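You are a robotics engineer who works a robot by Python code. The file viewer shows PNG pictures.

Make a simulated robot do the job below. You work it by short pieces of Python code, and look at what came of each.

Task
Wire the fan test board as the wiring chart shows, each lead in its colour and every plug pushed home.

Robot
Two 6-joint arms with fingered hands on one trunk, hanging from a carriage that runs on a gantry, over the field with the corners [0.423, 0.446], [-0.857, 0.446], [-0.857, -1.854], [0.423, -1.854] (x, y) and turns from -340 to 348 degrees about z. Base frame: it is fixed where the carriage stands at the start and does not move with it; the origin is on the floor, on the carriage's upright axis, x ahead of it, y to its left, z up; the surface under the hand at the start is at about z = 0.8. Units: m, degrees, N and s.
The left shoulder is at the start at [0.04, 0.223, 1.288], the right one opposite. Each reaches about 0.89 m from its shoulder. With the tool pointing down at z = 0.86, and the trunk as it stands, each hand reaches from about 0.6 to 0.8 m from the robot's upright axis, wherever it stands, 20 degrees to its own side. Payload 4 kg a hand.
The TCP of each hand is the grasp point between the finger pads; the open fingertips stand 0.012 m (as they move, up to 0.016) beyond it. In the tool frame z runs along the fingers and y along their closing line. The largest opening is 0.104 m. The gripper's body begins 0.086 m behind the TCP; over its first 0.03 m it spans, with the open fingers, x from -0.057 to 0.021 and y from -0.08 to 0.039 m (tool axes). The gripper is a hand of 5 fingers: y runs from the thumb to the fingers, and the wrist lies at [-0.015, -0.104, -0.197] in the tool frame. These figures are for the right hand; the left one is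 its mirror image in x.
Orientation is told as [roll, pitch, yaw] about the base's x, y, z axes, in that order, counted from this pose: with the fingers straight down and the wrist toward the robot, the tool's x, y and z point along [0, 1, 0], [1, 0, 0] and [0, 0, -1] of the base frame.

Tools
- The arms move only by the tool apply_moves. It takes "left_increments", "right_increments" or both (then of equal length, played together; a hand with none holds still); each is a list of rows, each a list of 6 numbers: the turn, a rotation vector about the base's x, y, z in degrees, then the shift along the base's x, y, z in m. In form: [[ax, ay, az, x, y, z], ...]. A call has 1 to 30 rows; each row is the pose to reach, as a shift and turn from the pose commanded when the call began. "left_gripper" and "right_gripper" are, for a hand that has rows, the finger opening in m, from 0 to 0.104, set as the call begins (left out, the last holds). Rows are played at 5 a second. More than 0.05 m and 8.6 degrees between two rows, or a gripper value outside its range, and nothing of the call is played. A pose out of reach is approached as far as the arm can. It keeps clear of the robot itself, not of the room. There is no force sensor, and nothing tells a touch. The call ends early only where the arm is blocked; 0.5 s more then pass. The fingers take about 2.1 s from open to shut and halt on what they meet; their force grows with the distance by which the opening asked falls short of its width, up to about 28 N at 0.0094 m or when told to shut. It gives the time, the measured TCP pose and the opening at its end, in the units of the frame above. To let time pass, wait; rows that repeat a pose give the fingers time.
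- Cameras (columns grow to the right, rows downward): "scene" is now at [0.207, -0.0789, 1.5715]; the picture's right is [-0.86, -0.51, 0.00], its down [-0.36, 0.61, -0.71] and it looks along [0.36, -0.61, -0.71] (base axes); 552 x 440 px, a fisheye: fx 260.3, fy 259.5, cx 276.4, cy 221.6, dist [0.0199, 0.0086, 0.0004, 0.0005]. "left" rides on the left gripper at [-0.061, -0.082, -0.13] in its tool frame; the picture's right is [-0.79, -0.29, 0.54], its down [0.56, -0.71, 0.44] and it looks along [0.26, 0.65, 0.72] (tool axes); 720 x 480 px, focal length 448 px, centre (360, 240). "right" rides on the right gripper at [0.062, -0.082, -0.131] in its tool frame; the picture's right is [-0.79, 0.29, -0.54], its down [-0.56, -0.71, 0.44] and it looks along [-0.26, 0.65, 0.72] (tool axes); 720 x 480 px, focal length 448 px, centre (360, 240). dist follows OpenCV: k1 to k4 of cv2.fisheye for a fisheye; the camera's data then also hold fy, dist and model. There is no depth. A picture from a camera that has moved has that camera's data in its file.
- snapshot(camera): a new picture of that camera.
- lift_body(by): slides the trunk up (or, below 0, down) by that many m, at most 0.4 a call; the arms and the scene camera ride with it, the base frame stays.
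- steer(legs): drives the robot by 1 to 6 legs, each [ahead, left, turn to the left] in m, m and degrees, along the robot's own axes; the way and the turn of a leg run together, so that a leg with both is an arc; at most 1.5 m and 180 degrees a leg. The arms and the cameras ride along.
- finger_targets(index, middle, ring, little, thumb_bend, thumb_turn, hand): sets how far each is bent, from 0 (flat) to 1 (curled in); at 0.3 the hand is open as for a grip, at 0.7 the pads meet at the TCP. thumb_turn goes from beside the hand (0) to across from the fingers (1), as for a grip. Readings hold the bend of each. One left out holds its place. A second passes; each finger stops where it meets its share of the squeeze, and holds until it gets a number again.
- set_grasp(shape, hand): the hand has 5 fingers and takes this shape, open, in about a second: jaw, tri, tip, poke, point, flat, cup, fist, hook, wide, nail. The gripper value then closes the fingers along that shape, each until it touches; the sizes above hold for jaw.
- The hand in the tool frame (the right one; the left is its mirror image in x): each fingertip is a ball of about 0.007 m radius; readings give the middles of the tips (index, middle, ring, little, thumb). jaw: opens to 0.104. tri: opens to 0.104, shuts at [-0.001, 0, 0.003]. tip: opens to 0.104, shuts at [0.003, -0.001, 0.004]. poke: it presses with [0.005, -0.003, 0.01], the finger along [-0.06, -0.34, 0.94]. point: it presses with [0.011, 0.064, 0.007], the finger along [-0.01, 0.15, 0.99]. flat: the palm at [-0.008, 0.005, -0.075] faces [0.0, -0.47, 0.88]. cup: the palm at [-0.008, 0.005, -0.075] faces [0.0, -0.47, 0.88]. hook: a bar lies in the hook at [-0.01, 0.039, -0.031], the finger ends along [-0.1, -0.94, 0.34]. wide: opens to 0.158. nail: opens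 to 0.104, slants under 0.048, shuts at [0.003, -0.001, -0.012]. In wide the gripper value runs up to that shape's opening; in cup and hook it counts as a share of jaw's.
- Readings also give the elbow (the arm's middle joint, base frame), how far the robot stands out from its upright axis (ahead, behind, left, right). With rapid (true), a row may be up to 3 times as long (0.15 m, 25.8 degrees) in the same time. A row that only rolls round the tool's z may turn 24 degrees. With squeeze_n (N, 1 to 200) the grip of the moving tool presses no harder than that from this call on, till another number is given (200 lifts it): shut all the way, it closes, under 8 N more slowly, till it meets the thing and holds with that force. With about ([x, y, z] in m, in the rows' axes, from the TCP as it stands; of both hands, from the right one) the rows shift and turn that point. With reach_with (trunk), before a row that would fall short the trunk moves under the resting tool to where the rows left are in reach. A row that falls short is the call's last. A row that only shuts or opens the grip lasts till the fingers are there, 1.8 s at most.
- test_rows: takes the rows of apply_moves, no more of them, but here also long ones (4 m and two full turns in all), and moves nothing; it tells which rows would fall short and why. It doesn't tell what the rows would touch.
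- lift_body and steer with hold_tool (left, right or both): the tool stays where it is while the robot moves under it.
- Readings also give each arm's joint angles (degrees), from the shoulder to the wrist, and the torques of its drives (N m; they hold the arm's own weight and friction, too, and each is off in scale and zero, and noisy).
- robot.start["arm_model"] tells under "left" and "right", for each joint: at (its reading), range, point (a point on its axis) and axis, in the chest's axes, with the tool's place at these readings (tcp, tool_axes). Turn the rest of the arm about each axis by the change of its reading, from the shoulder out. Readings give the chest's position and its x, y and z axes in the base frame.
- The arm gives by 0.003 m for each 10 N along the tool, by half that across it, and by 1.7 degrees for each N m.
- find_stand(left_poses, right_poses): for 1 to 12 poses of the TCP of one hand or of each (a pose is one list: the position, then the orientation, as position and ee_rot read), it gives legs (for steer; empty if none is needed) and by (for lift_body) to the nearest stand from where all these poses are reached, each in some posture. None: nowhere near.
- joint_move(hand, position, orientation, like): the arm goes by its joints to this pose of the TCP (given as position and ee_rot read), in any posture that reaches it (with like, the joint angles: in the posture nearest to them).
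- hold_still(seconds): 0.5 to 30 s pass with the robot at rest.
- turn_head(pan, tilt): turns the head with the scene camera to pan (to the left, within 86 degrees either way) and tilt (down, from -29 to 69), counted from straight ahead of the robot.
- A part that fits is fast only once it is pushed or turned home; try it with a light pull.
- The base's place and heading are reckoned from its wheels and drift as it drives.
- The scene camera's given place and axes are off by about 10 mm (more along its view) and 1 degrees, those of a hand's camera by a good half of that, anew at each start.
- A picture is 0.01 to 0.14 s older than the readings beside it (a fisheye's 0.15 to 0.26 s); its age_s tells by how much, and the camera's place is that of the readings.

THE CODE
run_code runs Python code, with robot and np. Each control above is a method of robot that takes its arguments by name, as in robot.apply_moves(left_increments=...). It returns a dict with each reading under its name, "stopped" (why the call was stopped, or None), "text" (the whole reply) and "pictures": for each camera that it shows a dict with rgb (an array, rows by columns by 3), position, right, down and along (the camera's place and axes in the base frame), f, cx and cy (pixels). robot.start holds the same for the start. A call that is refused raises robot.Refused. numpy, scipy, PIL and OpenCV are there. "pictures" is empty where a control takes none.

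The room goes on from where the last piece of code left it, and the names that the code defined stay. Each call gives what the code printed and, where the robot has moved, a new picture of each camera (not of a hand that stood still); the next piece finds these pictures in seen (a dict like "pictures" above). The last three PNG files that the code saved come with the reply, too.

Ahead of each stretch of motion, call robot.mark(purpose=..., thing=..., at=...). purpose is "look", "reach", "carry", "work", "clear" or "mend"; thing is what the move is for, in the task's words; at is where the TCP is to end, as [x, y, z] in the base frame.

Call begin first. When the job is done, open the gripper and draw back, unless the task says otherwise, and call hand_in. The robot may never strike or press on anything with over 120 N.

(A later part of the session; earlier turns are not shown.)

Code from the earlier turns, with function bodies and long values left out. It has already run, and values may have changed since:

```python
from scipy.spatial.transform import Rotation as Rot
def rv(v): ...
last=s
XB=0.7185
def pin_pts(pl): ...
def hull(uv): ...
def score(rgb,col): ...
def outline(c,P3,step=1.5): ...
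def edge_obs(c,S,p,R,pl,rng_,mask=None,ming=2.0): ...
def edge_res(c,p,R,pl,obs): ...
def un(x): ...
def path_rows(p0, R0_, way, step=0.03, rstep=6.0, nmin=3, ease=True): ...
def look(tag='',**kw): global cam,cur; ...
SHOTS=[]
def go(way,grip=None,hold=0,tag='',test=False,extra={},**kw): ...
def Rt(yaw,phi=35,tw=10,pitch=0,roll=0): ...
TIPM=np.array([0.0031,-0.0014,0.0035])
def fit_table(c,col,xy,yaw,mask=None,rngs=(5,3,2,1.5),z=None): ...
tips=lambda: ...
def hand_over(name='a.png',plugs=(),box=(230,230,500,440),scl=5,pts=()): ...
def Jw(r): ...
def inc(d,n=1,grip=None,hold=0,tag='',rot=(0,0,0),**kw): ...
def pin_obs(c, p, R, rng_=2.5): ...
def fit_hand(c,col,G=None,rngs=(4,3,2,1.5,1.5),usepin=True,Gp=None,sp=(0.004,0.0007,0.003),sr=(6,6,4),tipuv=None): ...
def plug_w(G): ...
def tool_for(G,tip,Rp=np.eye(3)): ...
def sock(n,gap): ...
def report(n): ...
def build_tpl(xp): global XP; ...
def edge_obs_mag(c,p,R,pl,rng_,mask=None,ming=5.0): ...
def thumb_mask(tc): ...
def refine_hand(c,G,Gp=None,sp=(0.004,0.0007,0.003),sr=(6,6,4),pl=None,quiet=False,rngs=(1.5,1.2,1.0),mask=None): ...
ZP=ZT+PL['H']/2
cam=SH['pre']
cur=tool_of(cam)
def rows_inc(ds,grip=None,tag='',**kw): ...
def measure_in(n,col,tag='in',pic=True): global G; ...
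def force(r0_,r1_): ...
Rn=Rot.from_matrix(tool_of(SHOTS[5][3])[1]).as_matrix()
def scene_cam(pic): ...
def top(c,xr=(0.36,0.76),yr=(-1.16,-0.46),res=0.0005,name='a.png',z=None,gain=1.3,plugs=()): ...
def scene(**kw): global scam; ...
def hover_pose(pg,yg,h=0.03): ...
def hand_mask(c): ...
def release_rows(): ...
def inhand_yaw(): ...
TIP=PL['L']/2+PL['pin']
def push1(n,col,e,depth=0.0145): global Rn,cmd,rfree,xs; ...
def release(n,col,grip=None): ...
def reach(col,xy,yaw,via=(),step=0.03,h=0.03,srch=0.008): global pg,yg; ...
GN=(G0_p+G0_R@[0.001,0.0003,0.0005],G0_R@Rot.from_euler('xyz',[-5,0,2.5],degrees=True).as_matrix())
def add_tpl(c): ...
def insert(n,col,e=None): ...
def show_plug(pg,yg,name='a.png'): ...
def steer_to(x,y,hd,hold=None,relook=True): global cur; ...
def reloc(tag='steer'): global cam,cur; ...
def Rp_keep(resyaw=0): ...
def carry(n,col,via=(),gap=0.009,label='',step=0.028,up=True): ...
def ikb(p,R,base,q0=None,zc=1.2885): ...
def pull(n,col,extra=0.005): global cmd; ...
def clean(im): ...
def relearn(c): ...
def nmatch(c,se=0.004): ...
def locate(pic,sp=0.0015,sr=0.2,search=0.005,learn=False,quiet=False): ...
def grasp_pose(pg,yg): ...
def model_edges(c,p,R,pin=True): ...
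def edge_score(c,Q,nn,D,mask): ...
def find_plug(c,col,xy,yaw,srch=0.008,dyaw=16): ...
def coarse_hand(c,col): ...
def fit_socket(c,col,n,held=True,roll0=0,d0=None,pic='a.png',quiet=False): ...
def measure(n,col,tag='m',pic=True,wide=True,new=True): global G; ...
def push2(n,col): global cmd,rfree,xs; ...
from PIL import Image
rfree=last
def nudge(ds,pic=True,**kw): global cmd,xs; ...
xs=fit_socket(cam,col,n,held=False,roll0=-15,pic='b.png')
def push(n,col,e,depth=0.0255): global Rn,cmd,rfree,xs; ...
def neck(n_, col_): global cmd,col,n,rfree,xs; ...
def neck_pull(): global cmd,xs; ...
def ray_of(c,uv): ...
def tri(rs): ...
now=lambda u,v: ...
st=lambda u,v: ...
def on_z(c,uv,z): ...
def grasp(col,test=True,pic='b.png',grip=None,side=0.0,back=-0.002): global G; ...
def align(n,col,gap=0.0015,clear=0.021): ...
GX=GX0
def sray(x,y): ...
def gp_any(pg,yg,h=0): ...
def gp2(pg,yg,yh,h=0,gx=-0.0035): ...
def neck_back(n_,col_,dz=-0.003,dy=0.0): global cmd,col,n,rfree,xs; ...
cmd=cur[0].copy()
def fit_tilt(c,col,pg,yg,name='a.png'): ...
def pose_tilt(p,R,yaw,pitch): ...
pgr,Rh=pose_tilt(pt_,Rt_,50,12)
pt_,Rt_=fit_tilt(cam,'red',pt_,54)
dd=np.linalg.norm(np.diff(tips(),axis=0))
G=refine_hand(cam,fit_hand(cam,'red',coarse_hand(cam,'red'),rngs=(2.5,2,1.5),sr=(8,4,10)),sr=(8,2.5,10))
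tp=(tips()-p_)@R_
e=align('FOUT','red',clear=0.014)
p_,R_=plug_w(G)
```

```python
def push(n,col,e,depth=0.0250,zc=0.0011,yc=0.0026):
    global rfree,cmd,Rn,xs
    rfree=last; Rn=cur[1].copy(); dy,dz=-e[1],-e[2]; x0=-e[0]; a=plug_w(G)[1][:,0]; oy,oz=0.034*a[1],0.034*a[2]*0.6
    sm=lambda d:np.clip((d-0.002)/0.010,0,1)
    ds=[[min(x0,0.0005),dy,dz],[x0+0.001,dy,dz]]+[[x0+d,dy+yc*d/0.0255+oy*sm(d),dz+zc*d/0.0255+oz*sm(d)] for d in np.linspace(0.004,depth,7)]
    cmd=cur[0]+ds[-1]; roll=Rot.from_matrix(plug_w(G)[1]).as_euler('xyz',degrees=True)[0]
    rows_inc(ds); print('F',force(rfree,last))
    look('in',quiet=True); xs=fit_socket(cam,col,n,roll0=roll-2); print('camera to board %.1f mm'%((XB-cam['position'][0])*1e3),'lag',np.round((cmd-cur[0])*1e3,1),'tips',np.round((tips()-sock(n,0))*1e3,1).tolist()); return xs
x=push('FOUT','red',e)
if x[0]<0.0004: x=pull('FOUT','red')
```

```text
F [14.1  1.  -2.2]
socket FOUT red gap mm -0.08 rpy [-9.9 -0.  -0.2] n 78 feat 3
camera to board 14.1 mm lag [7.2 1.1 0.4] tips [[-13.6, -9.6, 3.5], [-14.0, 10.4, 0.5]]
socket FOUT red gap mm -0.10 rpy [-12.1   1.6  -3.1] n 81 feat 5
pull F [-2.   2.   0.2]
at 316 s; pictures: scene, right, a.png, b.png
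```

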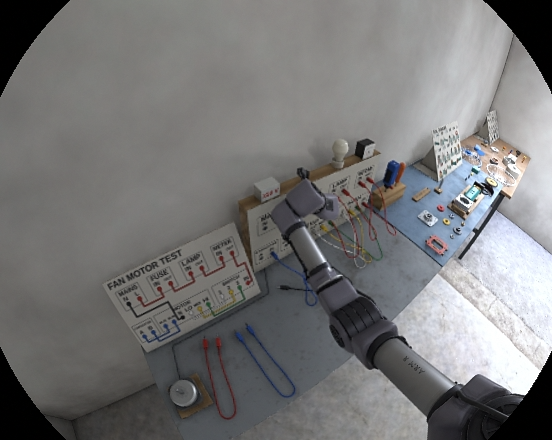

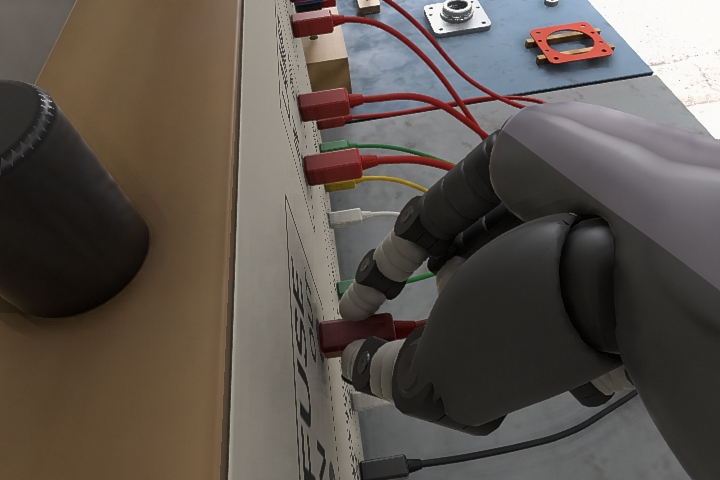

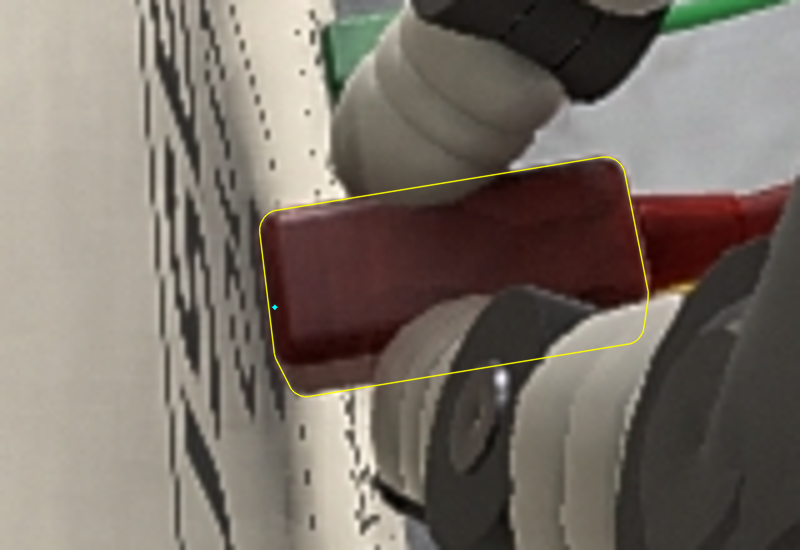

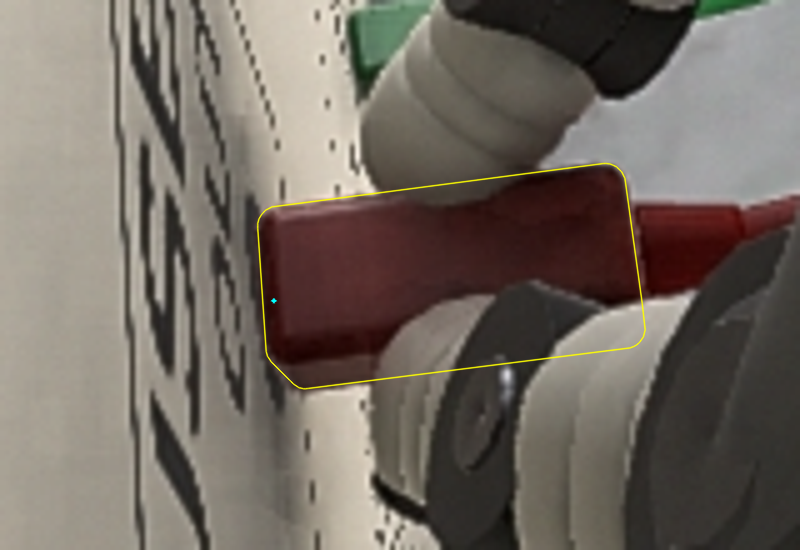

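```python
release('FOUT','red')
W={'blue a':hover_pose([0.545,-0.393,ZP],0),'AUX':tool_for(GN,sock('AUX',-0.027)),'black':hover_pose([0.608,-0.565,ZP],36),'N':tool_for(GN,sock('N',-0.02)),'Nvia':(np.array([0.6,-0.56,1.0]),Rt(5)),'blue b':hover_pose([0.545,-0.36,ZP],77),'A':tool_for(GN,sock('A',-0.02)),'red a':hover_pose([0.565,-0.287,ZP],-15),'via':(np.array([0.6,-0.6,1.04]),Rt(0)),'FIN':tool_for(GN,sock('FIN',-0.027)),'red b':hover_pose([0.59,-0.33,ZP],78),'L':tool_for(GN,sock('L',-0.027))}
res=[]
for bx in (0.02,0.06,0.10):
  for by in (-0.09,-0.05,-0.02,0.02):
    for hd in (0,8,16):
        o=[ikb(*w,(bx,by,hd)) for w in W.values()]
        res.append((min(q[2] for q in o),all(q[1] for q in o),min(q[0][1] for q in o),min(q[0][3] for q in o),(bx,by,hd),list(W)[int(np.argmin([q[2] for q in o]))]))
for r in sorted(res,reverse=True)[:14]: print(r)
print(cur[0])
```

```text
socket FOUT red gap mm -0.18 rpy [-9.3 -1.4 -1.3] n 125 feat 8
(16, False, -7, 52, (0.02, -0.05, 16), 'red a')
(16, False, -7, 37, (0.06, 0.02, 8), 'red a')
(15, False, 4, 21, (0.02, 0.02, 16), 'via')
(14, False, -9, 56, (0.1, 0.02, 8), 'red a')
(12, True, -11, 25, (0.02, -0.02, 8), 'red a')
(11, False, -3, 43, (0.02, -0.02, 16), 'via')
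(10, False, -13, 60, (0.02, -0.09, 16), 'red a')
(10, False, -13, 50, (0.06, -0.02, 8), 'red a')
(8, True, -15, 38, (0.02, -0.05, 8), 'red a')
(8, False, -15, 10, (0.06, 0.02, 0), 'AUX')
(7, False, -16, 65, (0.1, -0.02, 8), 'red a')
(6, True, -17, 43, (0.1, 0.02, 0), 'red a')
(5, False, -18, 57, (0.06, -0.05, 8), 'red a')
(3, True, -20, 48, (0.02, -0.09, 8), 'red a')
[ 0.6741 -0.7552  1.0339]
at 318 s; pictures: scene, right, c.png
```

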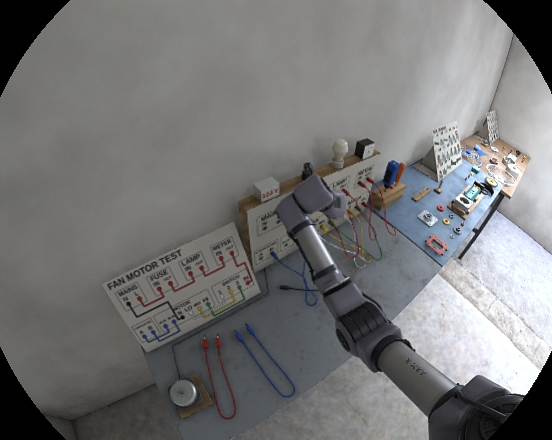

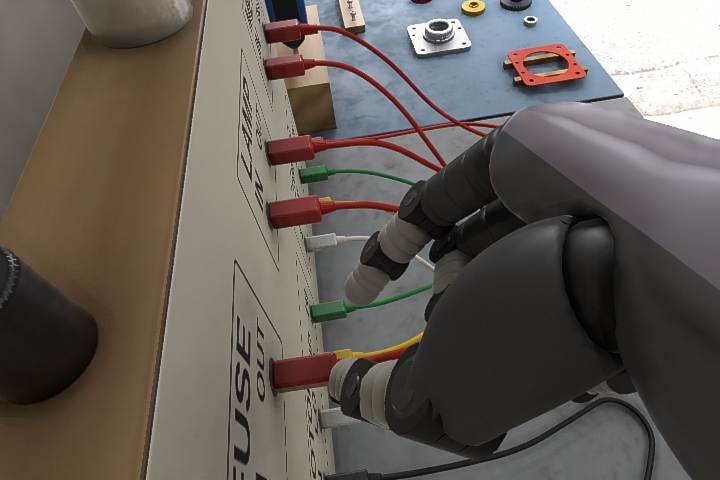

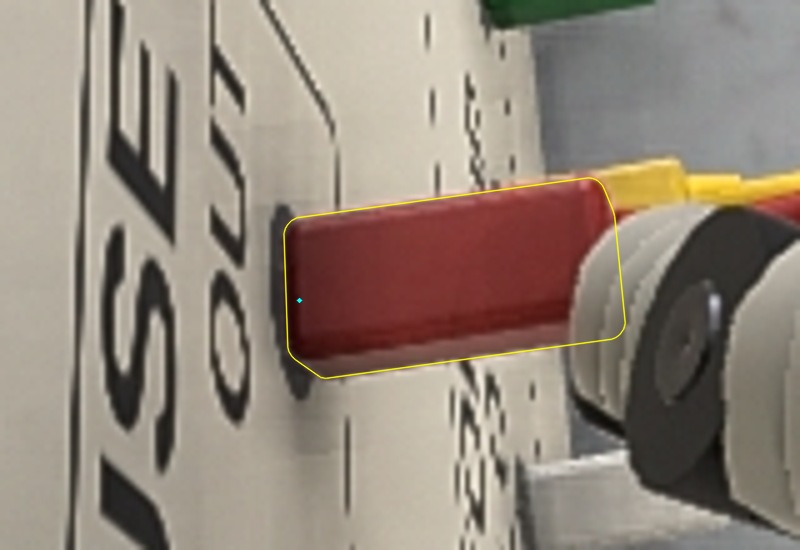

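```python
for b in [(0.04,-0.02,8),(0.04,-0.035,10),(0.04,-0.08,6),(0.05,0.0,8)]:
    print(b)
    for k,w in W.items(): print('   ',k,ikb(*w,b))
```

```text
(0.04, -0.02, 8)
    blue a ([-8, 10, 0, 107, -30, -80, 121], np.True_, 33)
    AUX ([36, 34, 0, 40, -4, -54, 110], np.True_, 38)
    black ([-12, 52, 0, 85, 25, -36, 94], np.True_, 54)
    N ([31, 35, 0, 77, -2, -87, 110], np.True_, 28)
    Nvia ([-2, 56, 0, 107, 14, -86, 128], np.True_, 29)
    blue b ([-19, 49, 0, 107, 47, -38, 52], np.True_, 37)
    A ([26, 27, 0, 64, -10, -69, 117], np.True_, 46)
    red a ([4, -12, 0, 93, -56, -86, 130], np.True_, 11)
    via ([-2, 67, 0, 106, 23, -86, 134], np.True_, 29)
    FIN ([44, 43, 0, 47, 4, -67, 98], np.True_, 45)
    red b ([-6, 38, 0, 102, 45, -49, 44], np.True_, 42)
    L ([34, 39, 0, 68, 2, -80, 107], np.True_, 35)
(0.04, -0.035, 10)
    blue a ([-10, 10, 0, 108, -31, -81, 123], np.True_, 33)
    AUX ([30, 36, 0, 48, -1, -58, 113], np.True_, 46)
    black ([-18, 55, 0, 88, 21, -34, 104], np.True_, 48)
    N ([27, 37, 0, 82, 0, -89, 114], np.True_, 26)
    Nvia ([-10, 64, 0, 111, 18, -84, 138], np.True_, 31)
    blue b ([-23, 51, 0, 109, 43, -35, 59], np.True_, 35)
    A ([22, 29, 0, 68, -8, -71, 120], np.True_, 44)
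    red a ([3, -13, 0, 94, -56, -87, 132], np.True_, 10)
    via ([-18, 84, 0, 111, 33, -79, 153], np.False_, 19)
    FIN ([37, 46, 0, 55, 8, -70, 102], np.True_, 45)
    red b ([-9, 40, 0, 104, 43, -48, 49], np.True_, 40)
    L ([30, 41, 0, 73, 4, -83, 111], np.True_, 32)
(0.04, -0.08, 6)
    blue a ([-5, -4, 0, 104, -43, -77, 115], np.True_, 19)
    AUX ([33, 27, 0, 52, -9, -62, 113], np.True_, 50)
    black ([-7, 42, 0, 92, 16, -46, 92], np.True_, 52)
    N ([33, 24, 0, 80, -11, -91, 109], np.True_, 24)
    Nvia ([10, 35, 0, 109, -3, -95, 113], np.True_, 20)
    blue b ([-11, 33, 0, 111, 37, -52, 48], np.True_, 33)
    A ([27, 18, 0, 67, -18, -73, 118], np.True_, 41)
    red a ([5, -22, 0, 87, -66, -83, 133], np.True_, 1)
    via ([13, 42, 0, 108, 3, -100, 117], np.True_, 15)
    FIN ([40, 37, 0, 60, 0, -75, 103], np.True_, 40)
    red b ([0, 24, 0, 104, 33, -59, 41], np.True_, 40)
    L ([35, 29, 0, 74, -7, -86, 108], np.True_, 29)
(0.05, 0.0, 8)
    blue a ([-11, 15, 0, 108, -27, -80, 123], np.True_, 35)
    AUX ([36, 36, 0, 39, -1, -52, 108], np.True_, 37)
    black ([-15, 55, 0, 83, 28, -33, 94], np.True_, 51)
    N ([29, 38, 0, 78, 2, -86, 111], np.True_, 29)
    Nvia ([-11, 67, 0, 108, 21, -79, 138], np.True_, 34)
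    blue b ([-23, 54, 0, 106, 50, -33, 54], np.True_, 38)
    A ([24, 30, 0, 64, -7, -68, 117], np.True_, 47)
    red a ([2, -10, 0, 96, -53, -87, 129], np.True_, 13)
    via ([-18, 84, 0, 107, 34, -75, 149], np.False_, 23)
    FIN ([45, 45, 0, 44, 6, -65, 96], np.True_, 42)
    red b ([-9, 43, 0, 102, 49, -46, 44], np.True_, 42)
    L ([33, 41, 0, 68, 5, -79, 107], np.True_, 36)
at 318 s; pictures: none, as the robot has not moved
```

```python
robot.mark(purpose='reach',thing='blue lead plug',at=grasp_pose([0.545,-0.393,ZP],0)[0].tolist())
go([(np.array([0.58,-0.725,1.03]),Rt(-10)),(np.array([0.485,-0.685,0.97]),Rt(-6))],step=0.03,test=True)
steer_to(0.04,-0.02,8); print(cur[0],last['stopped'])
scene(name='c.png',xr=(0.26,0.76),yr=(-0.8,-0.1),res=0.0005)
p1,y1=find_plug(SHOTS[107][3],'blue',[0.545,-0.393],0,0.012)
reach('blue',p1[:2],round(y1))
```

```text
base [0.0408, -0.0166, 8.2] q [6.0, 16.2, 0.0, 116.4, -24.1, -101.0, 109.5]
locate n=18/18 rms 0.07 shift mm [ 0.2  0.4 -1.7] deg [-0.07  0.03  0.04] sd [0.81 0.32 0.76] ['A', 'AUX']
OFF [ 1.2 -1.7 -1.2] 0.12
[ 0.5637 -0.4033  0.9709] None
plug blue [ 0.5442 -0.3923  1.5324] n 115 med 0.24
q [-9.4, 11.4, 0.0, 107.7, -29.0, -79.1, 120.1]
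locate: no features
plug blue [ 0.5436 -0.3932  0.9214] n 119 med 0.17
at 324 s; pictures: scene, right, left, c.png, a.png
```

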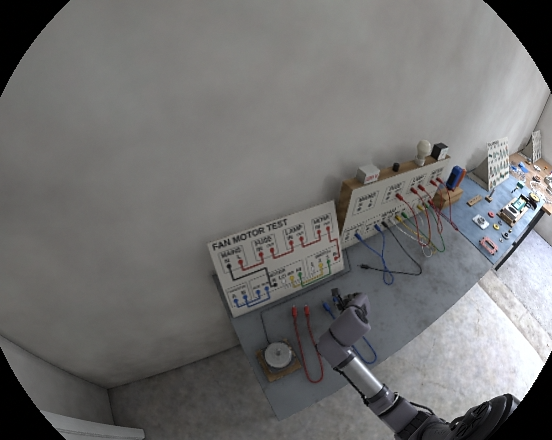

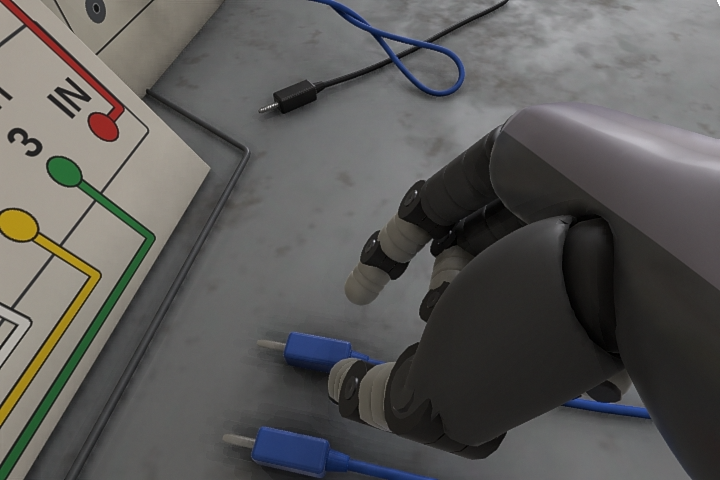

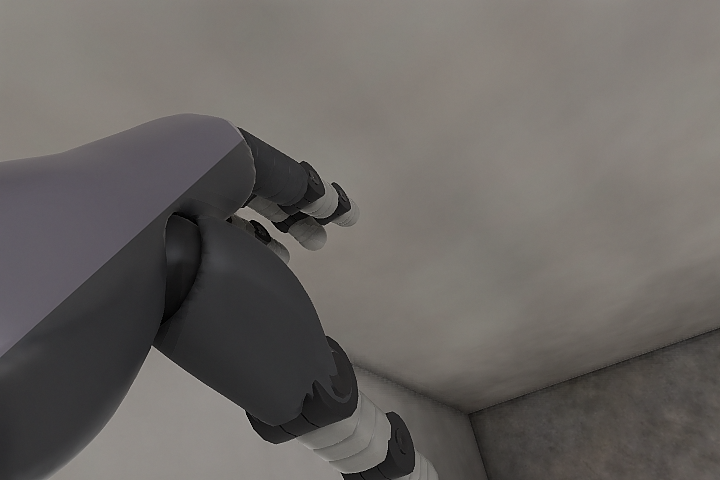

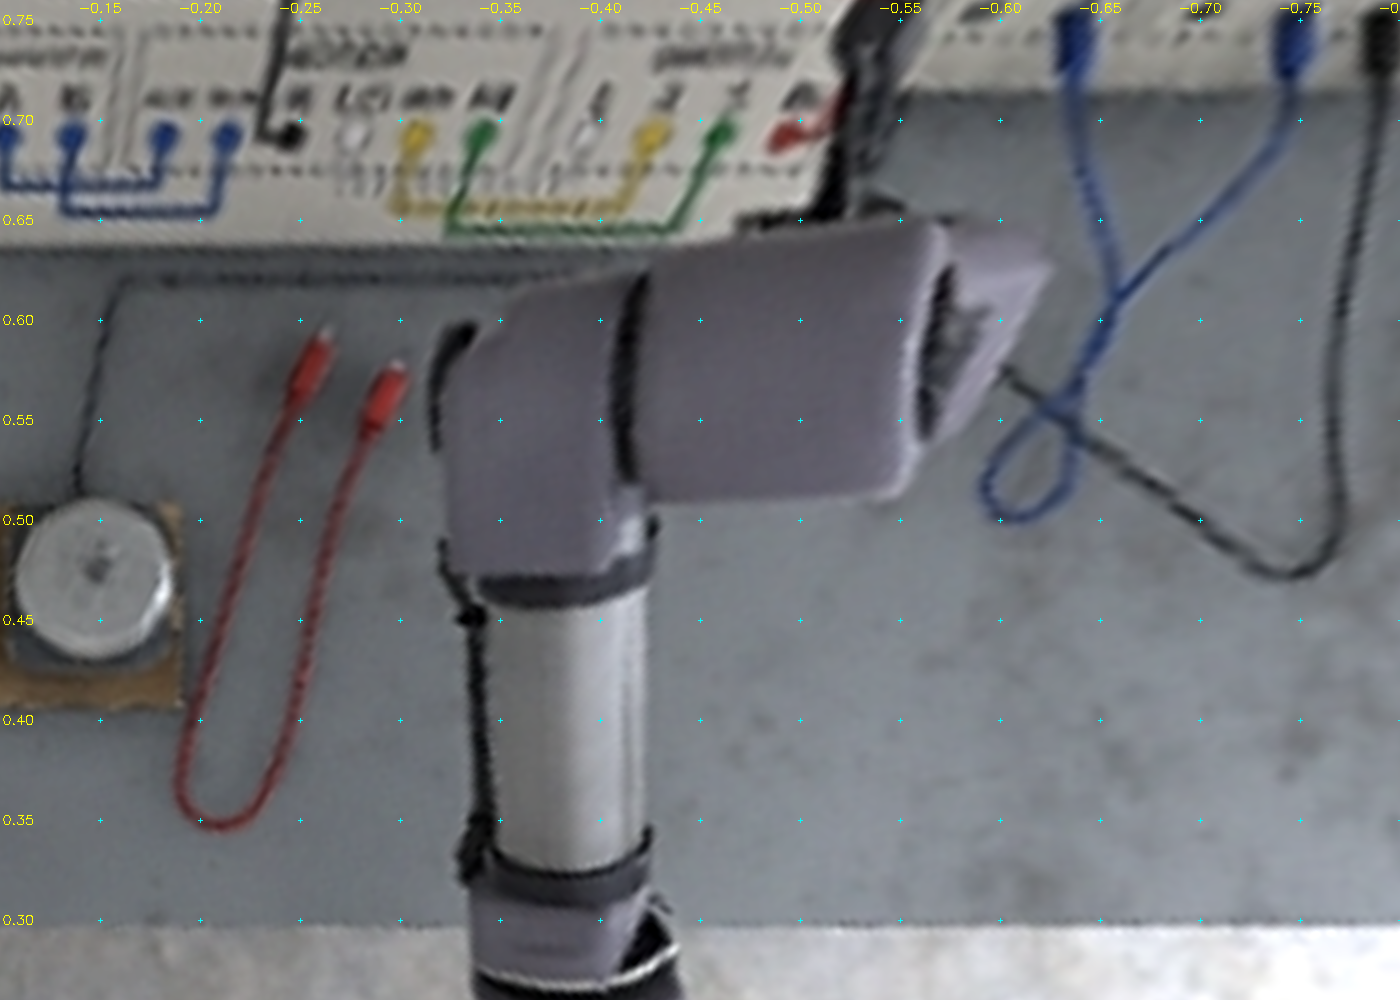

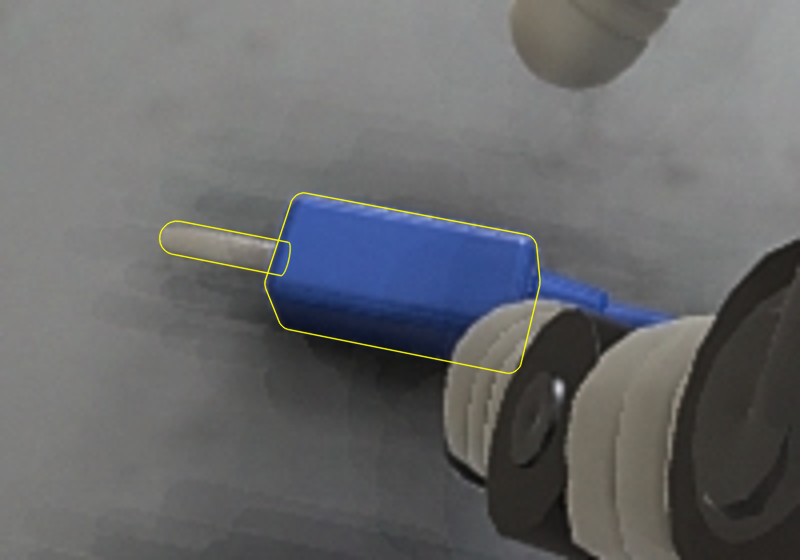

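```python
def held():
    dd=np.linalg.norm(np.diff(tips(),axis=0)); print('tip distance',round(dd,4)); return 0.017<dd<0.026
grasp('blue')
if held():
    e=carry('AUX','blue',via=[(0.545,-0.47,0.90),(0.575,-0.60,0.925),(0.63,-0.647,0.898)],up=True)
    p_,R_=plug_w(G); print(np.round((tips()-p_)@R_*1e3,1))
    scene(name='c.png',xr=(0.26,0.76),yr=(-0.85,-0.15),res=0.0005)
```

```text
plug blue [ 0.543  -0.3918  0.3593] n 130 med 0.24
down err mm [ 1.2 -0.6  1.7] n 0
w 0.0077 tips z [0.8086 0.8074] [-0.0005, -0.0116, 0.0032]
tip distance 0.0208
w 0.0075 [0.001, -0.0136, 0.0031] q [22.7, 36.6, 0.0, 56.9, -4.6, -58.8, 115.0]
locate n=13/13 rms 0.07 shift mm [-0.2  0.4 -0.7] deg [-0.    0.04  0.05] sd [0.21 0.12 0.18] ['AUX']
in hand blue mm [ 0.3 -0.3 -0.5] deg(roll,pitch,yaw) [-3.1 -3.2  1.4] tip mm [0.3 0.5 1. ] sd tip [0.09 0.2  0.43] sd rot [0.7 0.7 0.3] n 68 7 med 0.59
refined mm [0.1 0.3 1. ] rpy [-4.2 -0.9  0.6] tip mm [0.1 0.7 1.4] sd tip [0.06 0.21 0.44] n 104 7 med 0.37 tipres -0.2
tip - socket mm [-10.15   0.68   2.28] plug rpy [-4.3 -0.9 -1. ]
camera to board 56.5 mm
[[ -3.6 -12.2   1.5]
 [ -4.6  10.9   3. ]]
at 331 s; pictures: scene, right, b.png, a.png, c.png
```

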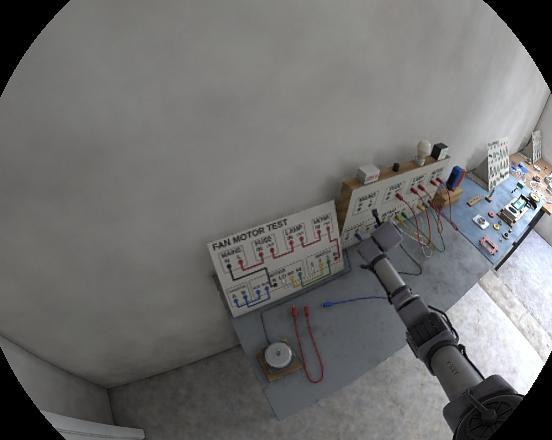

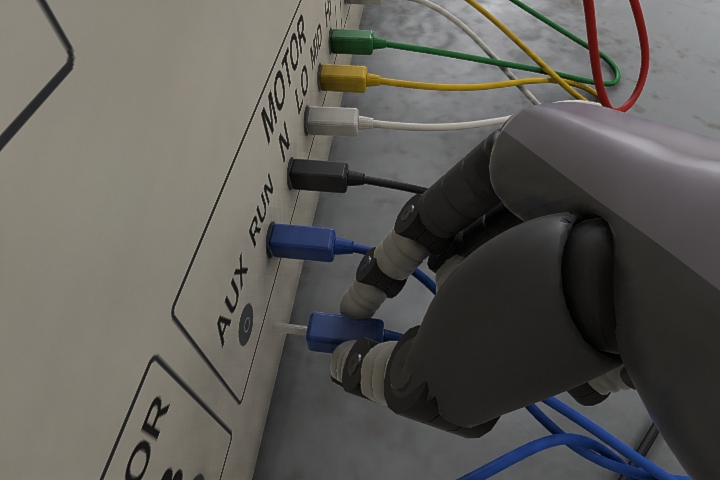

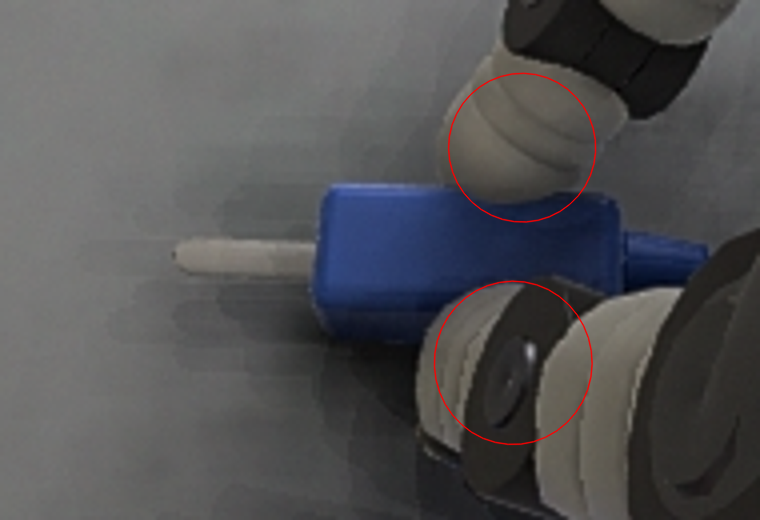

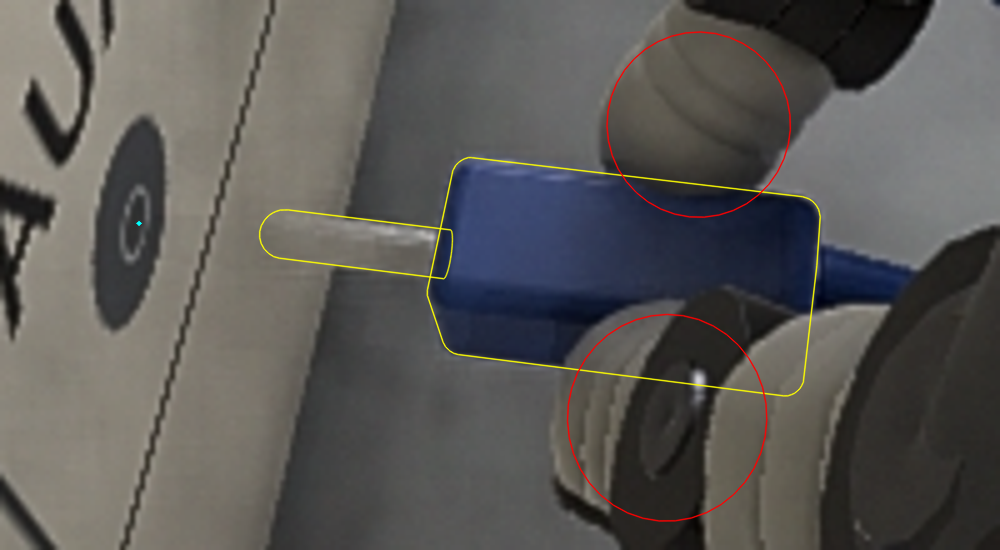

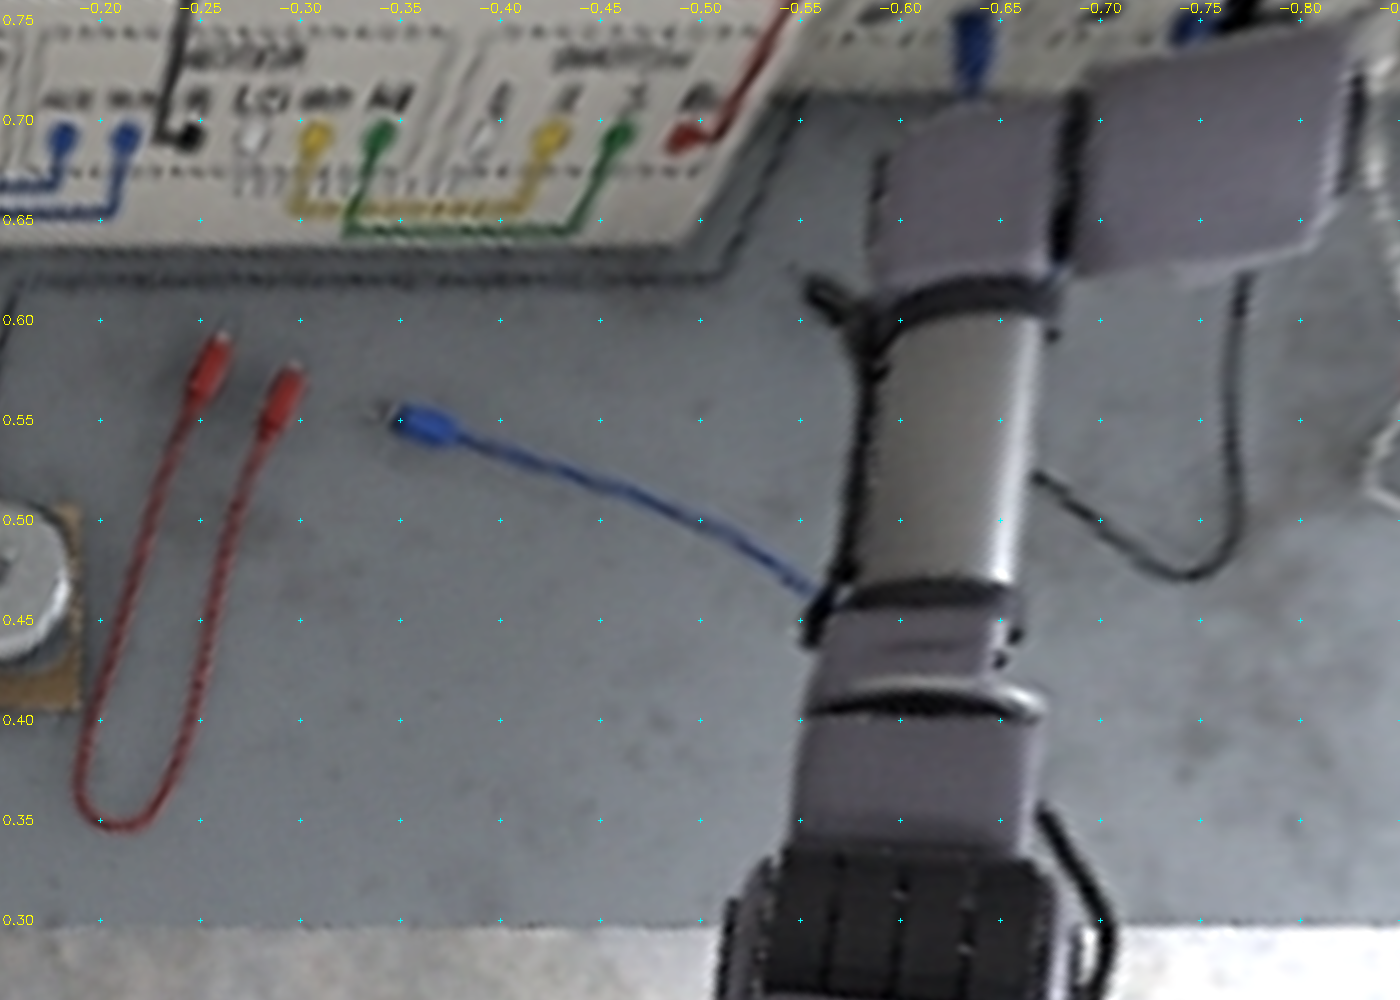

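```python
def insert(n,col,clear=0.021,**kw):
    G_=G; e=align(n,col,clear=clear)
    # mean of the two in-hand fits, as the plug has not moved in the fingers
    d=cur[1]@((G_[0]+G_[1][:,0]*TIP)-(G[0]+G[1][:,0]*TIP))
    if np.linalg.norm(d)<0.003: e=e+0.45*d
    print('e',np.round(e*1e3,1),'d',np.round(d*1e3,1))
    if np.hypot(e[1],e[2])>0.0028 or np.linalg.norm(d)>=0.003: print('NOT ALIGNED'); return False
    x=push(n,col,e,**kw)
    if x[0]>0.0004: print('NOT HOME'); return False
    x=pull(n,col)
    if x[0]>0.0005: print('CAME OUT'); return False
    return True
ok=insert('AUX','blue',yc=0.003); print(ok)
```

```text
aim yaw 0.0 pitch 0.0 clear 24.9
locate n=13/13 rms 0.08 shift mm [-0.8 -0.6  0.2] deg [ 0.07 -0.04  0.02] sd [0.19 0.11 0.17] ['AUX']
in hand blue mm [ 0.3 -0.2 -0.3] deg(roll,pitch,yaw) [-3.  -2.4  1. ] tip mm [0.2 0.3 0.8] sd tip [0.1  0.27 0.61] sd rot [0.8 1.  0.5] n 68 7 med 0.66
refined mm [0.1 0.3 1. ] rpy [-4.  -0.5  0.3] tip mm [0.1 0.5 1.2] sd tip [0.06 0.22 0.46] n 102 7 med 0.45 tipres -0.3
tip - socket mm [-2.13 -1.12 -0.63] plug rpy [-4.4  0.2 -0.5]
camera to board 47.5 mm
e [-2.1 -1.  -0.5] d [-0.   0.2  0.2]
F [9.5 4.4 1.2]
socket AUX blue gap mm -0.26 rpy [-5.9 -1.3  2.8] n 85 feat 5
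camera to board 24.9 mm lag [5.9 2.5 0. ] tips [[-12.6, -11.7, 3.4], [-17.3, 9.5, 2.7]]
socket AUX blue gap mm -0.25 rpy [-3.7 -2.1 -0.7] n 95 feat 11
pull F [-6.3  3.9  4.9]
True
at 335 s; pictures: scene, right, a.png, b.png
```

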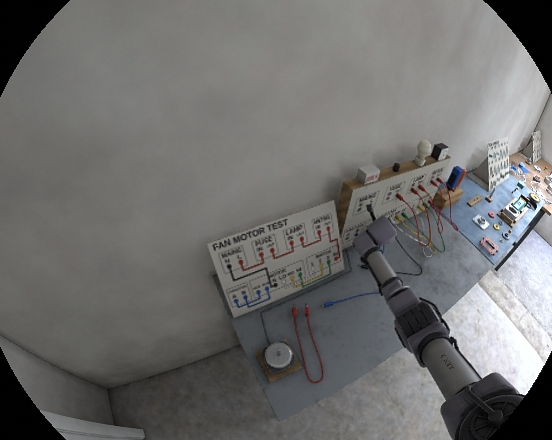

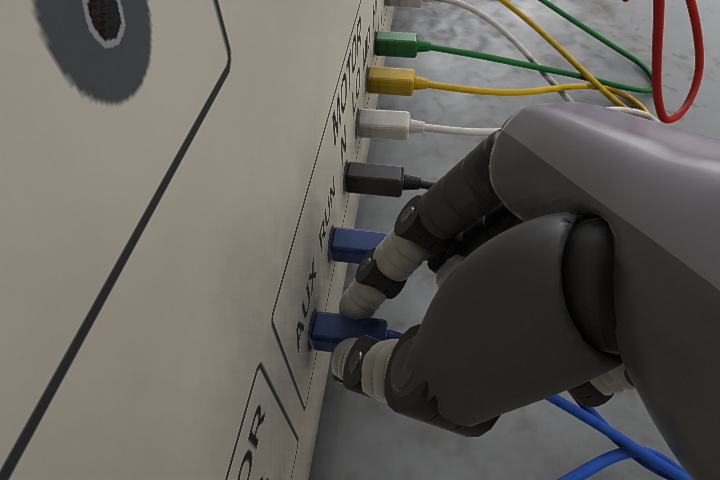

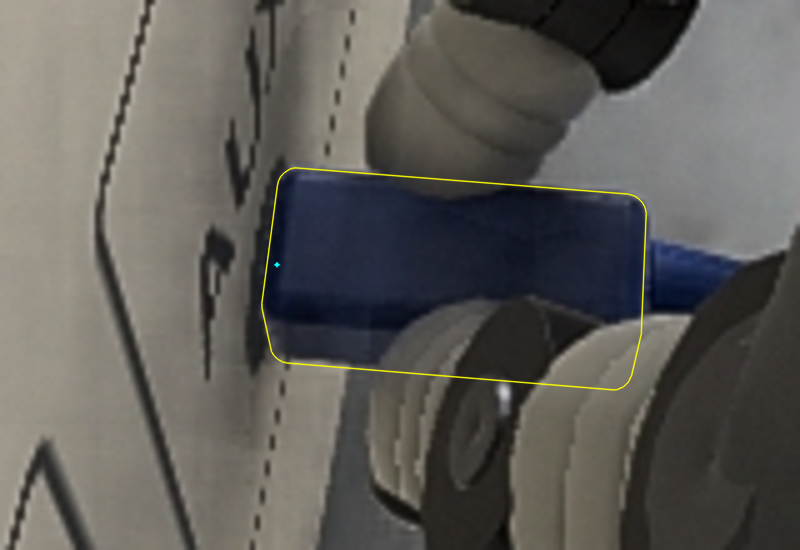

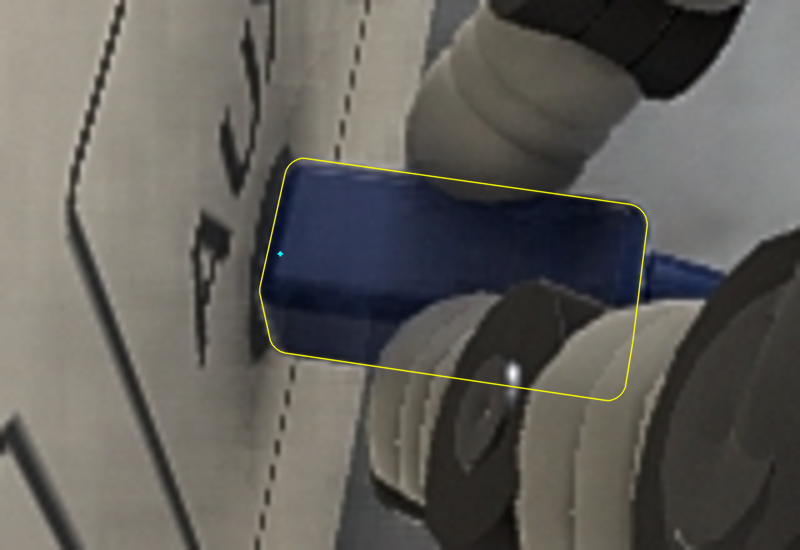

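```python
release('AUX','blue')
p1,y1=find_plug(SHOTS[[s[0] for s in SHOTS].__len__()-1-[s[0] for s in SHOTS][::-1].index('hover')][3],'black',[0.608,-0.565],37,0.008)
reach('black',p1[:2],round(y1),via=[(0.625,-0.60,0.905,15),(0.60,-0.568,0.875,33)])
Image.fromarray(cam['rgb']).save('b.png')
```

```text
socket AUX blue gap mm -0.31 rpy [-1.1 -4.   0.6] n 145 feat 14
plug black [ 0.61   -0.5666 48.2231] n 95 med 0.33
q [-9.6, 55.7, 0.0, 80.4, 48.3, -31.3, 67.0]
locate n=7/7 rms 0.10 shift mm [ 2.8  0.9 -1.2] deg [ 0.05 -0.03  0.05] sd [0.57 0.57 0.5 ] ['A']
plug black [ 0.6104 -0.5655 45.3951] n 95 med 0.43
at 339 s; pictures: scene, right, c.png, a.png, b.png
```

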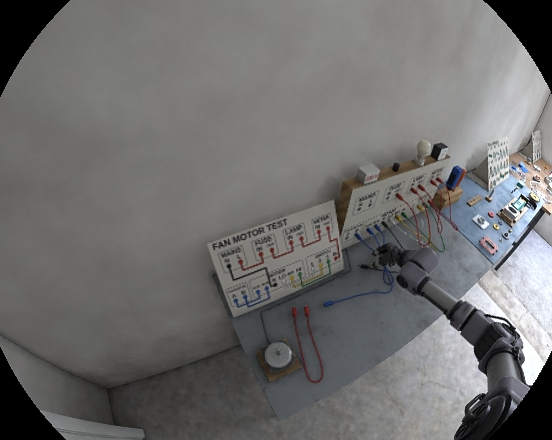

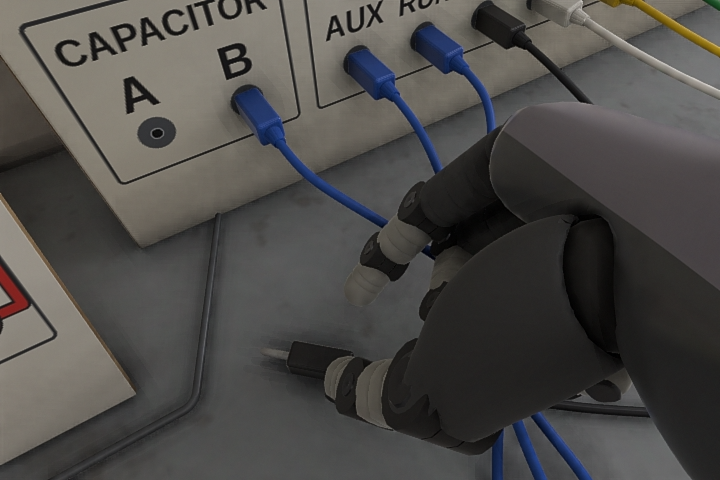

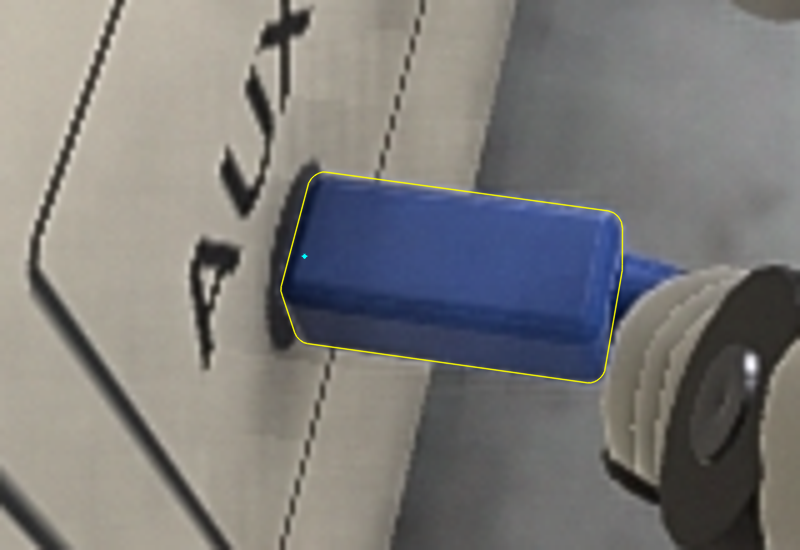

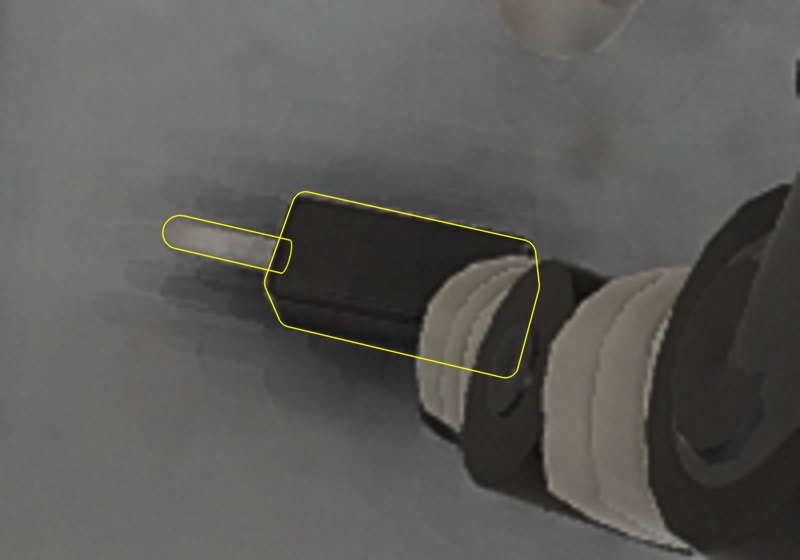

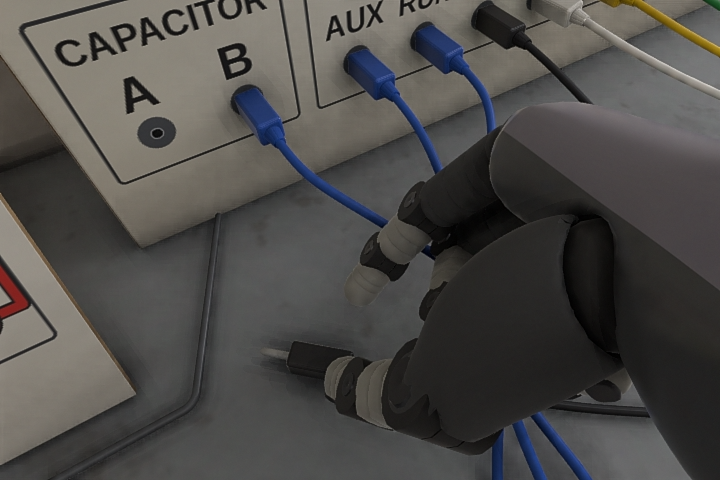

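```python
grasp('black')
if held():
    e=carry('N','black',via=[(0.598,-0.567,0.91,30),(0.612,-0.566,0.985,12)],up=True,step=0.024)
    p_,R_=plug_w(G); print(np.round((tips()-p_)@R_*1e3,1))
    scene(name='c.png',xr=(0.26,0.76),yr=(-0.85,-0.15),res=0.0005)
```

```text
plug black [ 0.6106 -0.5651 49.4275] n 93 med 0.22
down err mm [ 0.4 -1.2 -0.2] n 3
w 0.0023 tips z [0.8099 0.8096] [-0.0012, -0.0135, 0.003]
tip distance 0.0221
w 0.0 [-0.0015, -0.0131, 0.0038] q [22.3, 37.7, 0.0, 86.5, -3.0, -88.1, 112.6]
locate n=21/21 rms 0.19 shift mm [-0.1  0.9 -0.3] deg [-0.02  0.11  0.03] sd [0.16 0.12 0.12] ['N', 'L', 'FIN']
in hand black mm [ 0.2  1.6 -1.5] deg(roll,pitch,yaw) [-7.8 -2.5 11.6] tip mm [-0.4  7.3 -0.7] sd tip [0.12 0.23 0.56] sd rot [0.7 0.7 0.3] n 65 7 med 0.44
refined mm [ 0.1  1.8 -1. ] rpy [-7.9 -2.5 11.7] tip mm [-0.5  7.5 -0.2] sd tip [0.08 0.2  0.48] n 99 7 med 0.52 tipres 0.7
tip - socket mm [-13.2    5.29  -2.41] plug rpy [-8.4 -1.4 10.2]
camera to board 58.5 mm
[[ -5.  -11.4   1.9]
 [ -4.3  10.2   3.8]]
at 345 s; pictures: scene, right, b.png, a.png, c.png
```

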